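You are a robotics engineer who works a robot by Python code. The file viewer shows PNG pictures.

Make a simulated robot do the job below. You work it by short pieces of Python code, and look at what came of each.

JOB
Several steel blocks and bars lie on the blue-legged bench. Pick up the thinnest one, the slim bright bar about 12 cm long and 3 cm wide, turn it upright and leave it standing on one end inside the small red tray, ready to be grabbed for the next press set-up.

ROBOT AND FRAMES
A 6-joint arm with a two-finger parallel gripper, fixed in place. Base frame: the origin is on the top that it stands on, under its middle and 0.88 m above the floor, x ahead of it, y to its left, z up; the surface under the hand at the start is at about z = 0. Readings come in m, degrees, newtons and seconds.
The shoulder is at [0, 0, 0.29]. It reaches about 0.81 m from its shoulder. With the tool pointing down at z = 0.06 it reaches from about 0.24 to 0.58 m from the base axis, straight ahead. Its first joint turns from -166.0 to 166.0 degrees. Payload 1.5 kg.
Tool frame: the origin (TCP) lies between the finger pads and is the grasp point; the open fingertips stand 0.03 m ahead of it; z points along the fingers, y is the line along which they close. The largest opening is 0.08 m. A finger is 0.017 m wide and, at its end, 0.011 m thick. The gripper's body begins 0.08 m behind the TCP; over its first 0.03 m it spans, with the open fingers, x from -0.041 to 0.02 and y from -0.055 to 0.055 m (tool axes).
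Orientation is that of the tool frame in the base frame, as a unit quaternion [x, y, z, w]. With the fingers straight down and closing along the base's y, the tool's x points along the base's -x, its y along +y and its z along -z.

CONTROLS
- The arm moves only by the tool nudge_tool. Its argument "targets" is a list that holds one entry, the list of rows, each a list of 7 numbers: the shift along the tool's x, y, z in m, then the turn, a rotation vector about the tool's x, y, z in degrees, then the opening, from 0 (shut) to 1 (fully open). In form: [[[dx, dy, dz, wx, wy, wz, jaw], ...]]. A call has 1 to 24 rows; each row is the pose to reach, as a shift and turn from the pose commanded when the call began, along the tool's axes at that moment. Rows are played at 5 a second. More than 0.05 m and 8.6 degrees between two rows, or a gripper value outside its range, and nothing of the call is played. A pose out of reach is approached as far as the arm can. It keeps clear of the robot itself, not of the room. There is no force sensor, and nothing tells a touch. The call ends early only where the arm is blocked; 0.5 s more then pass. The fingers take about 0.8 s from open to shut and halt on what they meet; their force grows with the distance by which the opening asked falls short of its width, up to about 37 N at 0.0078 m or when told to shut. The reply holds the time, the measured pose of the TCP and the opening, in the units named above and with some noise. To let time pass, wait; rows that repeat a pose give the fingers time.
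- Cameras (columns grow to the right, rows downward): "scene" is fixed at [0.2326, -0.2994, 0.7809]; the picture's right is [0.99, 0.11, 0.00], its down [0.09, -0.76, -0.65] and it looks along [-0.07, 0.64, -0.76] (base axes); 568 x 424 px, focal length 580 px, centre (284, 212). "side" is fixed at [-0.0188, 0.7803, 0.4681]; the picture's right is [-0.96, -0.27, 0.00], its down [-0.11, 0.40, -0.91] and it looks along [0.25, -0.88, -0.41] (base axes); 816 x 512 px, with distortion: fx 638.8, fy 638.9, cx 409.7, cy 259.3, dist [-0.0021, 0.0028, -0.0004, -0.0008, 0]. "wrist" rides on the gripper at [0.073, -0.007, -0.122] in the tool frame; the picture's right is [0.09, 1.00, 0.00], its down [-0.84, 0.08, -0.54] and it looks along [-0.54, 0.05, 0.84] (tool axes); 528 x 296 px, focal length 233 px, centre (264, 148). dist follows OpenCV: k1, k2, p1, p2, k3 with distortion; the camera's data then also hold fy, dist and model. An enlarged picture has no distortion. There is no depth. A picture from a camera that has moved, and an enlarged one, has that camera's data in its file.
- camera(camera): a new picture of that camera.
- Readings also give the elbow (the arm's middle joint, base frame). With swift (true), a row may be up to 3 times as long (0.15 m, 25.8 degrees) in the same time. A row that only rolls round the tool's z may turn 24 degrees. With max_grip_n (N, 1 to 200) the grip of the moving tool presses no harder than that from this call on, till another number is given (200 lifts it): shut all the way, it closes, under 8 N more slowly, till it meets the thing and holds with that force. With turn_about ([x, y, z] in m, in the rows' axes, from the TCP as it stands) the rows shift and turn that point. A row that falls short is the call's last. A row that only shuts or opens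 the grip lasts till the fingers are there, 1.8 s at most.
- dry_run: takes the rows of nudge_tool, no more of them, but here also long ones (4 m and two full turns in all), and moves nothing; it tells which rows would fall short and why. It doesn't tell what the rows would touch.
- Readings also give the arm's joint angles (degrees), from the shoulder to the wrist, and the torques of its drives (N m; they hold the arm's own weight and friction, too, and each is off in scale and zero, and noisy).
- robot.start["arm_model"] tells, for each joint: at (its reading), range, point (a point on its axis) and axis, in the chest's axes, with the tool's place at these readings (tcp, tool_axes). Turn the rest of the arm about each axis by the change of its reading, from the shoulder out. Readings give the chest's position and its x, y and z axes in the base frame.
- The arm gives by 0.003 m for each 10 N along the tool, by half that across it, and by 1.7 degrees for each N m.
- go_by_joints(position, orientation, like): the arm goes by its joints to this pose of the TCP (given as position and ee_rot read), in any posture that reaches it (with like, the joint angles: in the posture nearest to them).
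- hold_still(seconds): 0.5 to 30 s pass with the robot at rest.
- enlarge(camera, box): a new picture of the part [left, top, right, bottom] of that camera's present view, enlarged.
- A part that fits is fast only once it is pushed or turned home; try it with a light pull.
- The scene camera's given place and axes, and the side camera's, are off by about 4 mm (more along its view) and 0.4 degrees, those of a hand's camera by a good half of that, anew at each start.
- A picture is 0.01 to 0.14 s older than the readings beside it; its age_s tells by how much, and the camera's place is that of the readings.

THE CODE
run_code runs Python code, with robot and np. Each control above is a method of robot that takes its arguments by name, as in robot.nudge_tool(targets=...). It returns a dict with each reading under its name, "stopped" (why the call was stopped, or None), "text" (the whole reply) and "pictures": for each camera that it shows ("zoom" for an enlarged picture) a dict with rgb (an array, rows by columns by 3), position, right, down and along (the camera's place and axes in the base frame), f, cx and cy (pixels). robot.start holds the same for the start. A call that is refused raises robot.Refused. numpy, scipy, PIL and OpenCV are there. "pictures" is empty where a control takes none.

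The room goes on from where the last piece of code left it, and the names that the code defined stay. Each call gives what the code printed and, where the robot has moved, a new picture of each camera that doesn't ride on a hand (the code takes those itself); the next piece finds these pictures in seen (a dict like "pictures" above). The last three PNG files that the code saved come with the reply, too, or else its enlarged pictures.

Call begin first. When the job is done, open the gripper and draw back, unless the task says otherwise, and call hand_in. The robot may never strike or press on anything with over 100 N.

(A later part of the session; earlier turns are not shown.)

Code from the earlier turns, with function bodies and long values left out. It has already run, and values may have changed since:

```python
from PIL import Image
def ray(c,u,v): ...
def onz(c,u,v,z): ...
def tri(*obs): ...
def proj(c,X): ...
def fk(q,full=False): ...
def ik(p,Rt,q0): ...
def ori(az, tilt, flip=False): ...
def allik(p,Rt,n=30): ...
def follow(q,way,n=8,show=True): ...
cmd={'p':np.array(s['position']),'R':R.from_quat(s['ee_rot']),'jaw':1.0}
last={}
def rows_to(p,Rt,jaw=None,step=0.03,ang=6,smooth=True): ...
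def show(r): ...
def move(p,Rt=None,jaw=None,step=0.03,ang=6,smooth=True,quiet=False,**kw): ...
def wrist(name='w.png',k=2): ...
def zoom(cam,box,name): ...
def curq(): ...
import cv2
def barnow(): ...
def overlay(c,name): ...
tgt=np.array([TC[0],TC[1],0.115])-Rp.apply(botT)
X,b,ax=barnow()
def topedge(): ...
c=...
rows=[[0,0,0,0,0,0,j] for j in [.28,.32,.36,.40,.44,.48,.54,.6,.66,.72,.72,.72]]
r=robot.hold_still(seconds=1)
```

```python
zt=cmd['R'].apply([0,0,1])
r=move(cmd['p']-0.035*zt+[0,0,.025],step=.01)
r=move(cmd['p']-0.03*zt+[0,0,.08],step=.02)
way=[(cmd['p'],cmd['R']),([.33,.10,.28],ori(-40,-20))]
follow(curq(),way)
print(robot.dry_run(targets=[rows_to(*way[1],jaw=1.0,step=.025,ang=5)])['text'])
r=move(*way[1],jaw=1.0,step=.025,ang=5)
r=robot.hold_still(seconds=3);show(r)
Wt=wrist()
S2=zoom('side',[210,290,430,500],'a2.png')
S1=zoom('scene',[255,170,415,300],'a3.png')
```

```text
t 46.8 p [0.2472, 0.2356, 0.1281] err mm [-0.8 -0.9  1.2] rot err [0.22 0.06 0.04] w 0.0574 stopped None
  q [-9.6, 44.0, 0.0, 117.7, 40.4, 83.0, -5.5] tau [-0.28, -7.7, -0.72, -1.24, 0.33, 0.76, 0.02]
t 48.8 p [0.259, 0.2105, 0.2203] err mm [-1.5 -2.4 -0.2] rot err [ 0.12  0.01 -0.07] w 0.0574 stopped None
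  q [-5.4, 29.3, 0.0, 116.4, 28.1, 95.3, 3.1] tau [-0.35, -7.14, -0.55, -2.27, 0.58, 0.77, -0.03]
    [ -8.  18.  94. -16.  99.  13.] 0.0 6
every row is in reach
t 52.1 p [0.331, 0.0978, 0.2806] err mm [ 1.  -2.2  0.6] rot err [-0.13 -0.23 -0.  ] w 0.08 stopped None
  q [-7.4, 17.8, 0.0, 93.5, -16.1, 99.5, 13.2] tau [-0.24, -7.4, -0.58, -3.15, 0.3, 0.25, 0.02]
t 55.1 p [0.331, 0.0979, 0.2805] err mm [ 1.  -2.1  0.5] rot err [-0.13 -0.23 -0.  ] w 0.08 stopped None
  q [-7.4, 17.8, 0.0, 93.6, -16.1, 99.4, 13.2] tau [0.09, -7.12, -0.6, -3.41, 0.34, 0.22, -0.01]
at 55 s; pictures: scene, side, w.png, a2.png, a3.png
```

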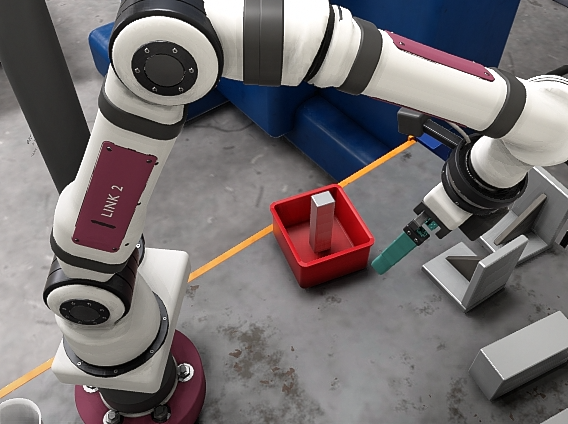

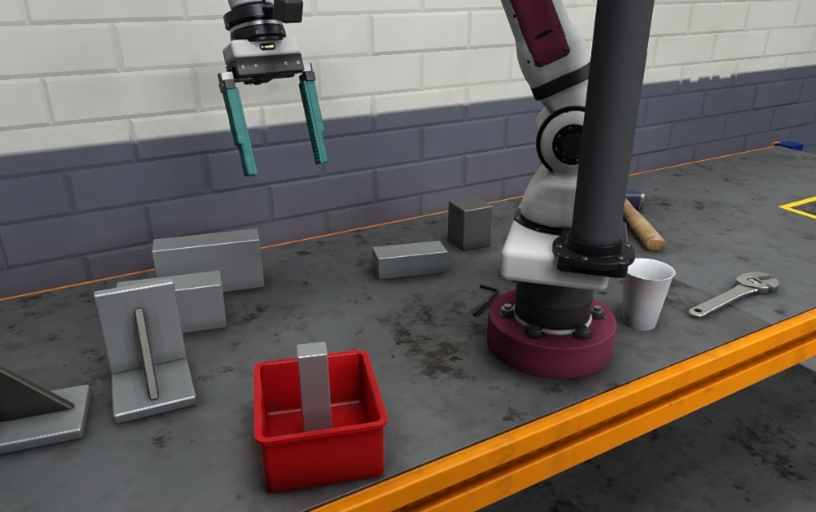

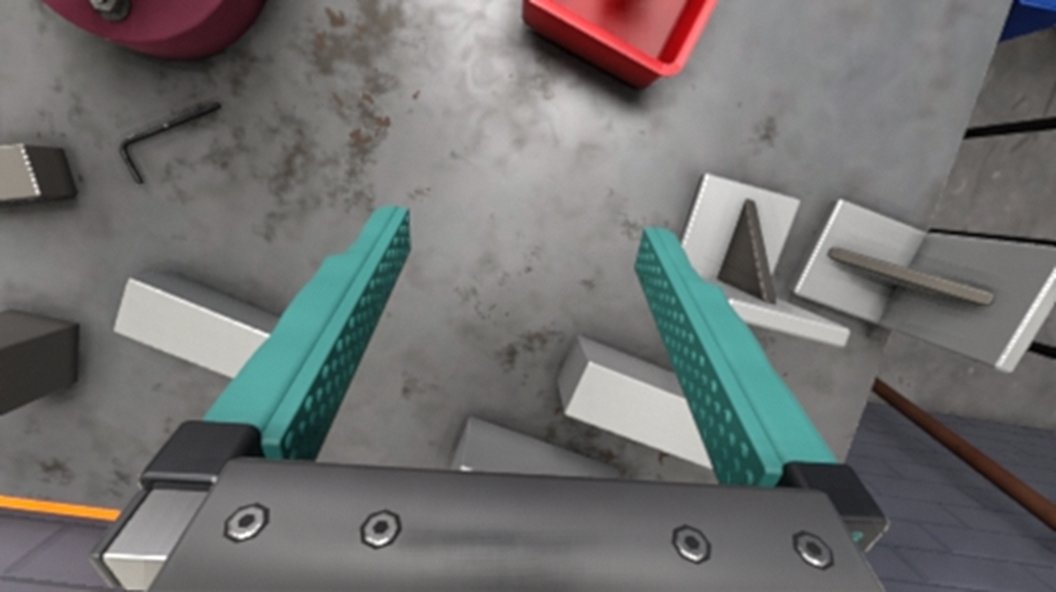

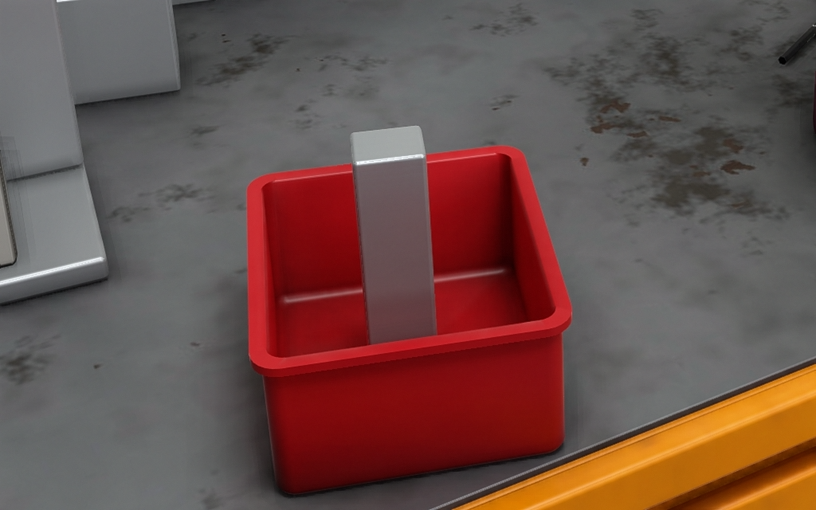

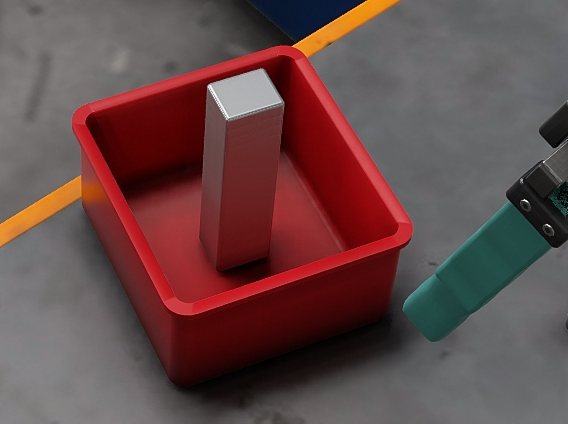

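Request:
hand_in()

```text
Handed in.
```

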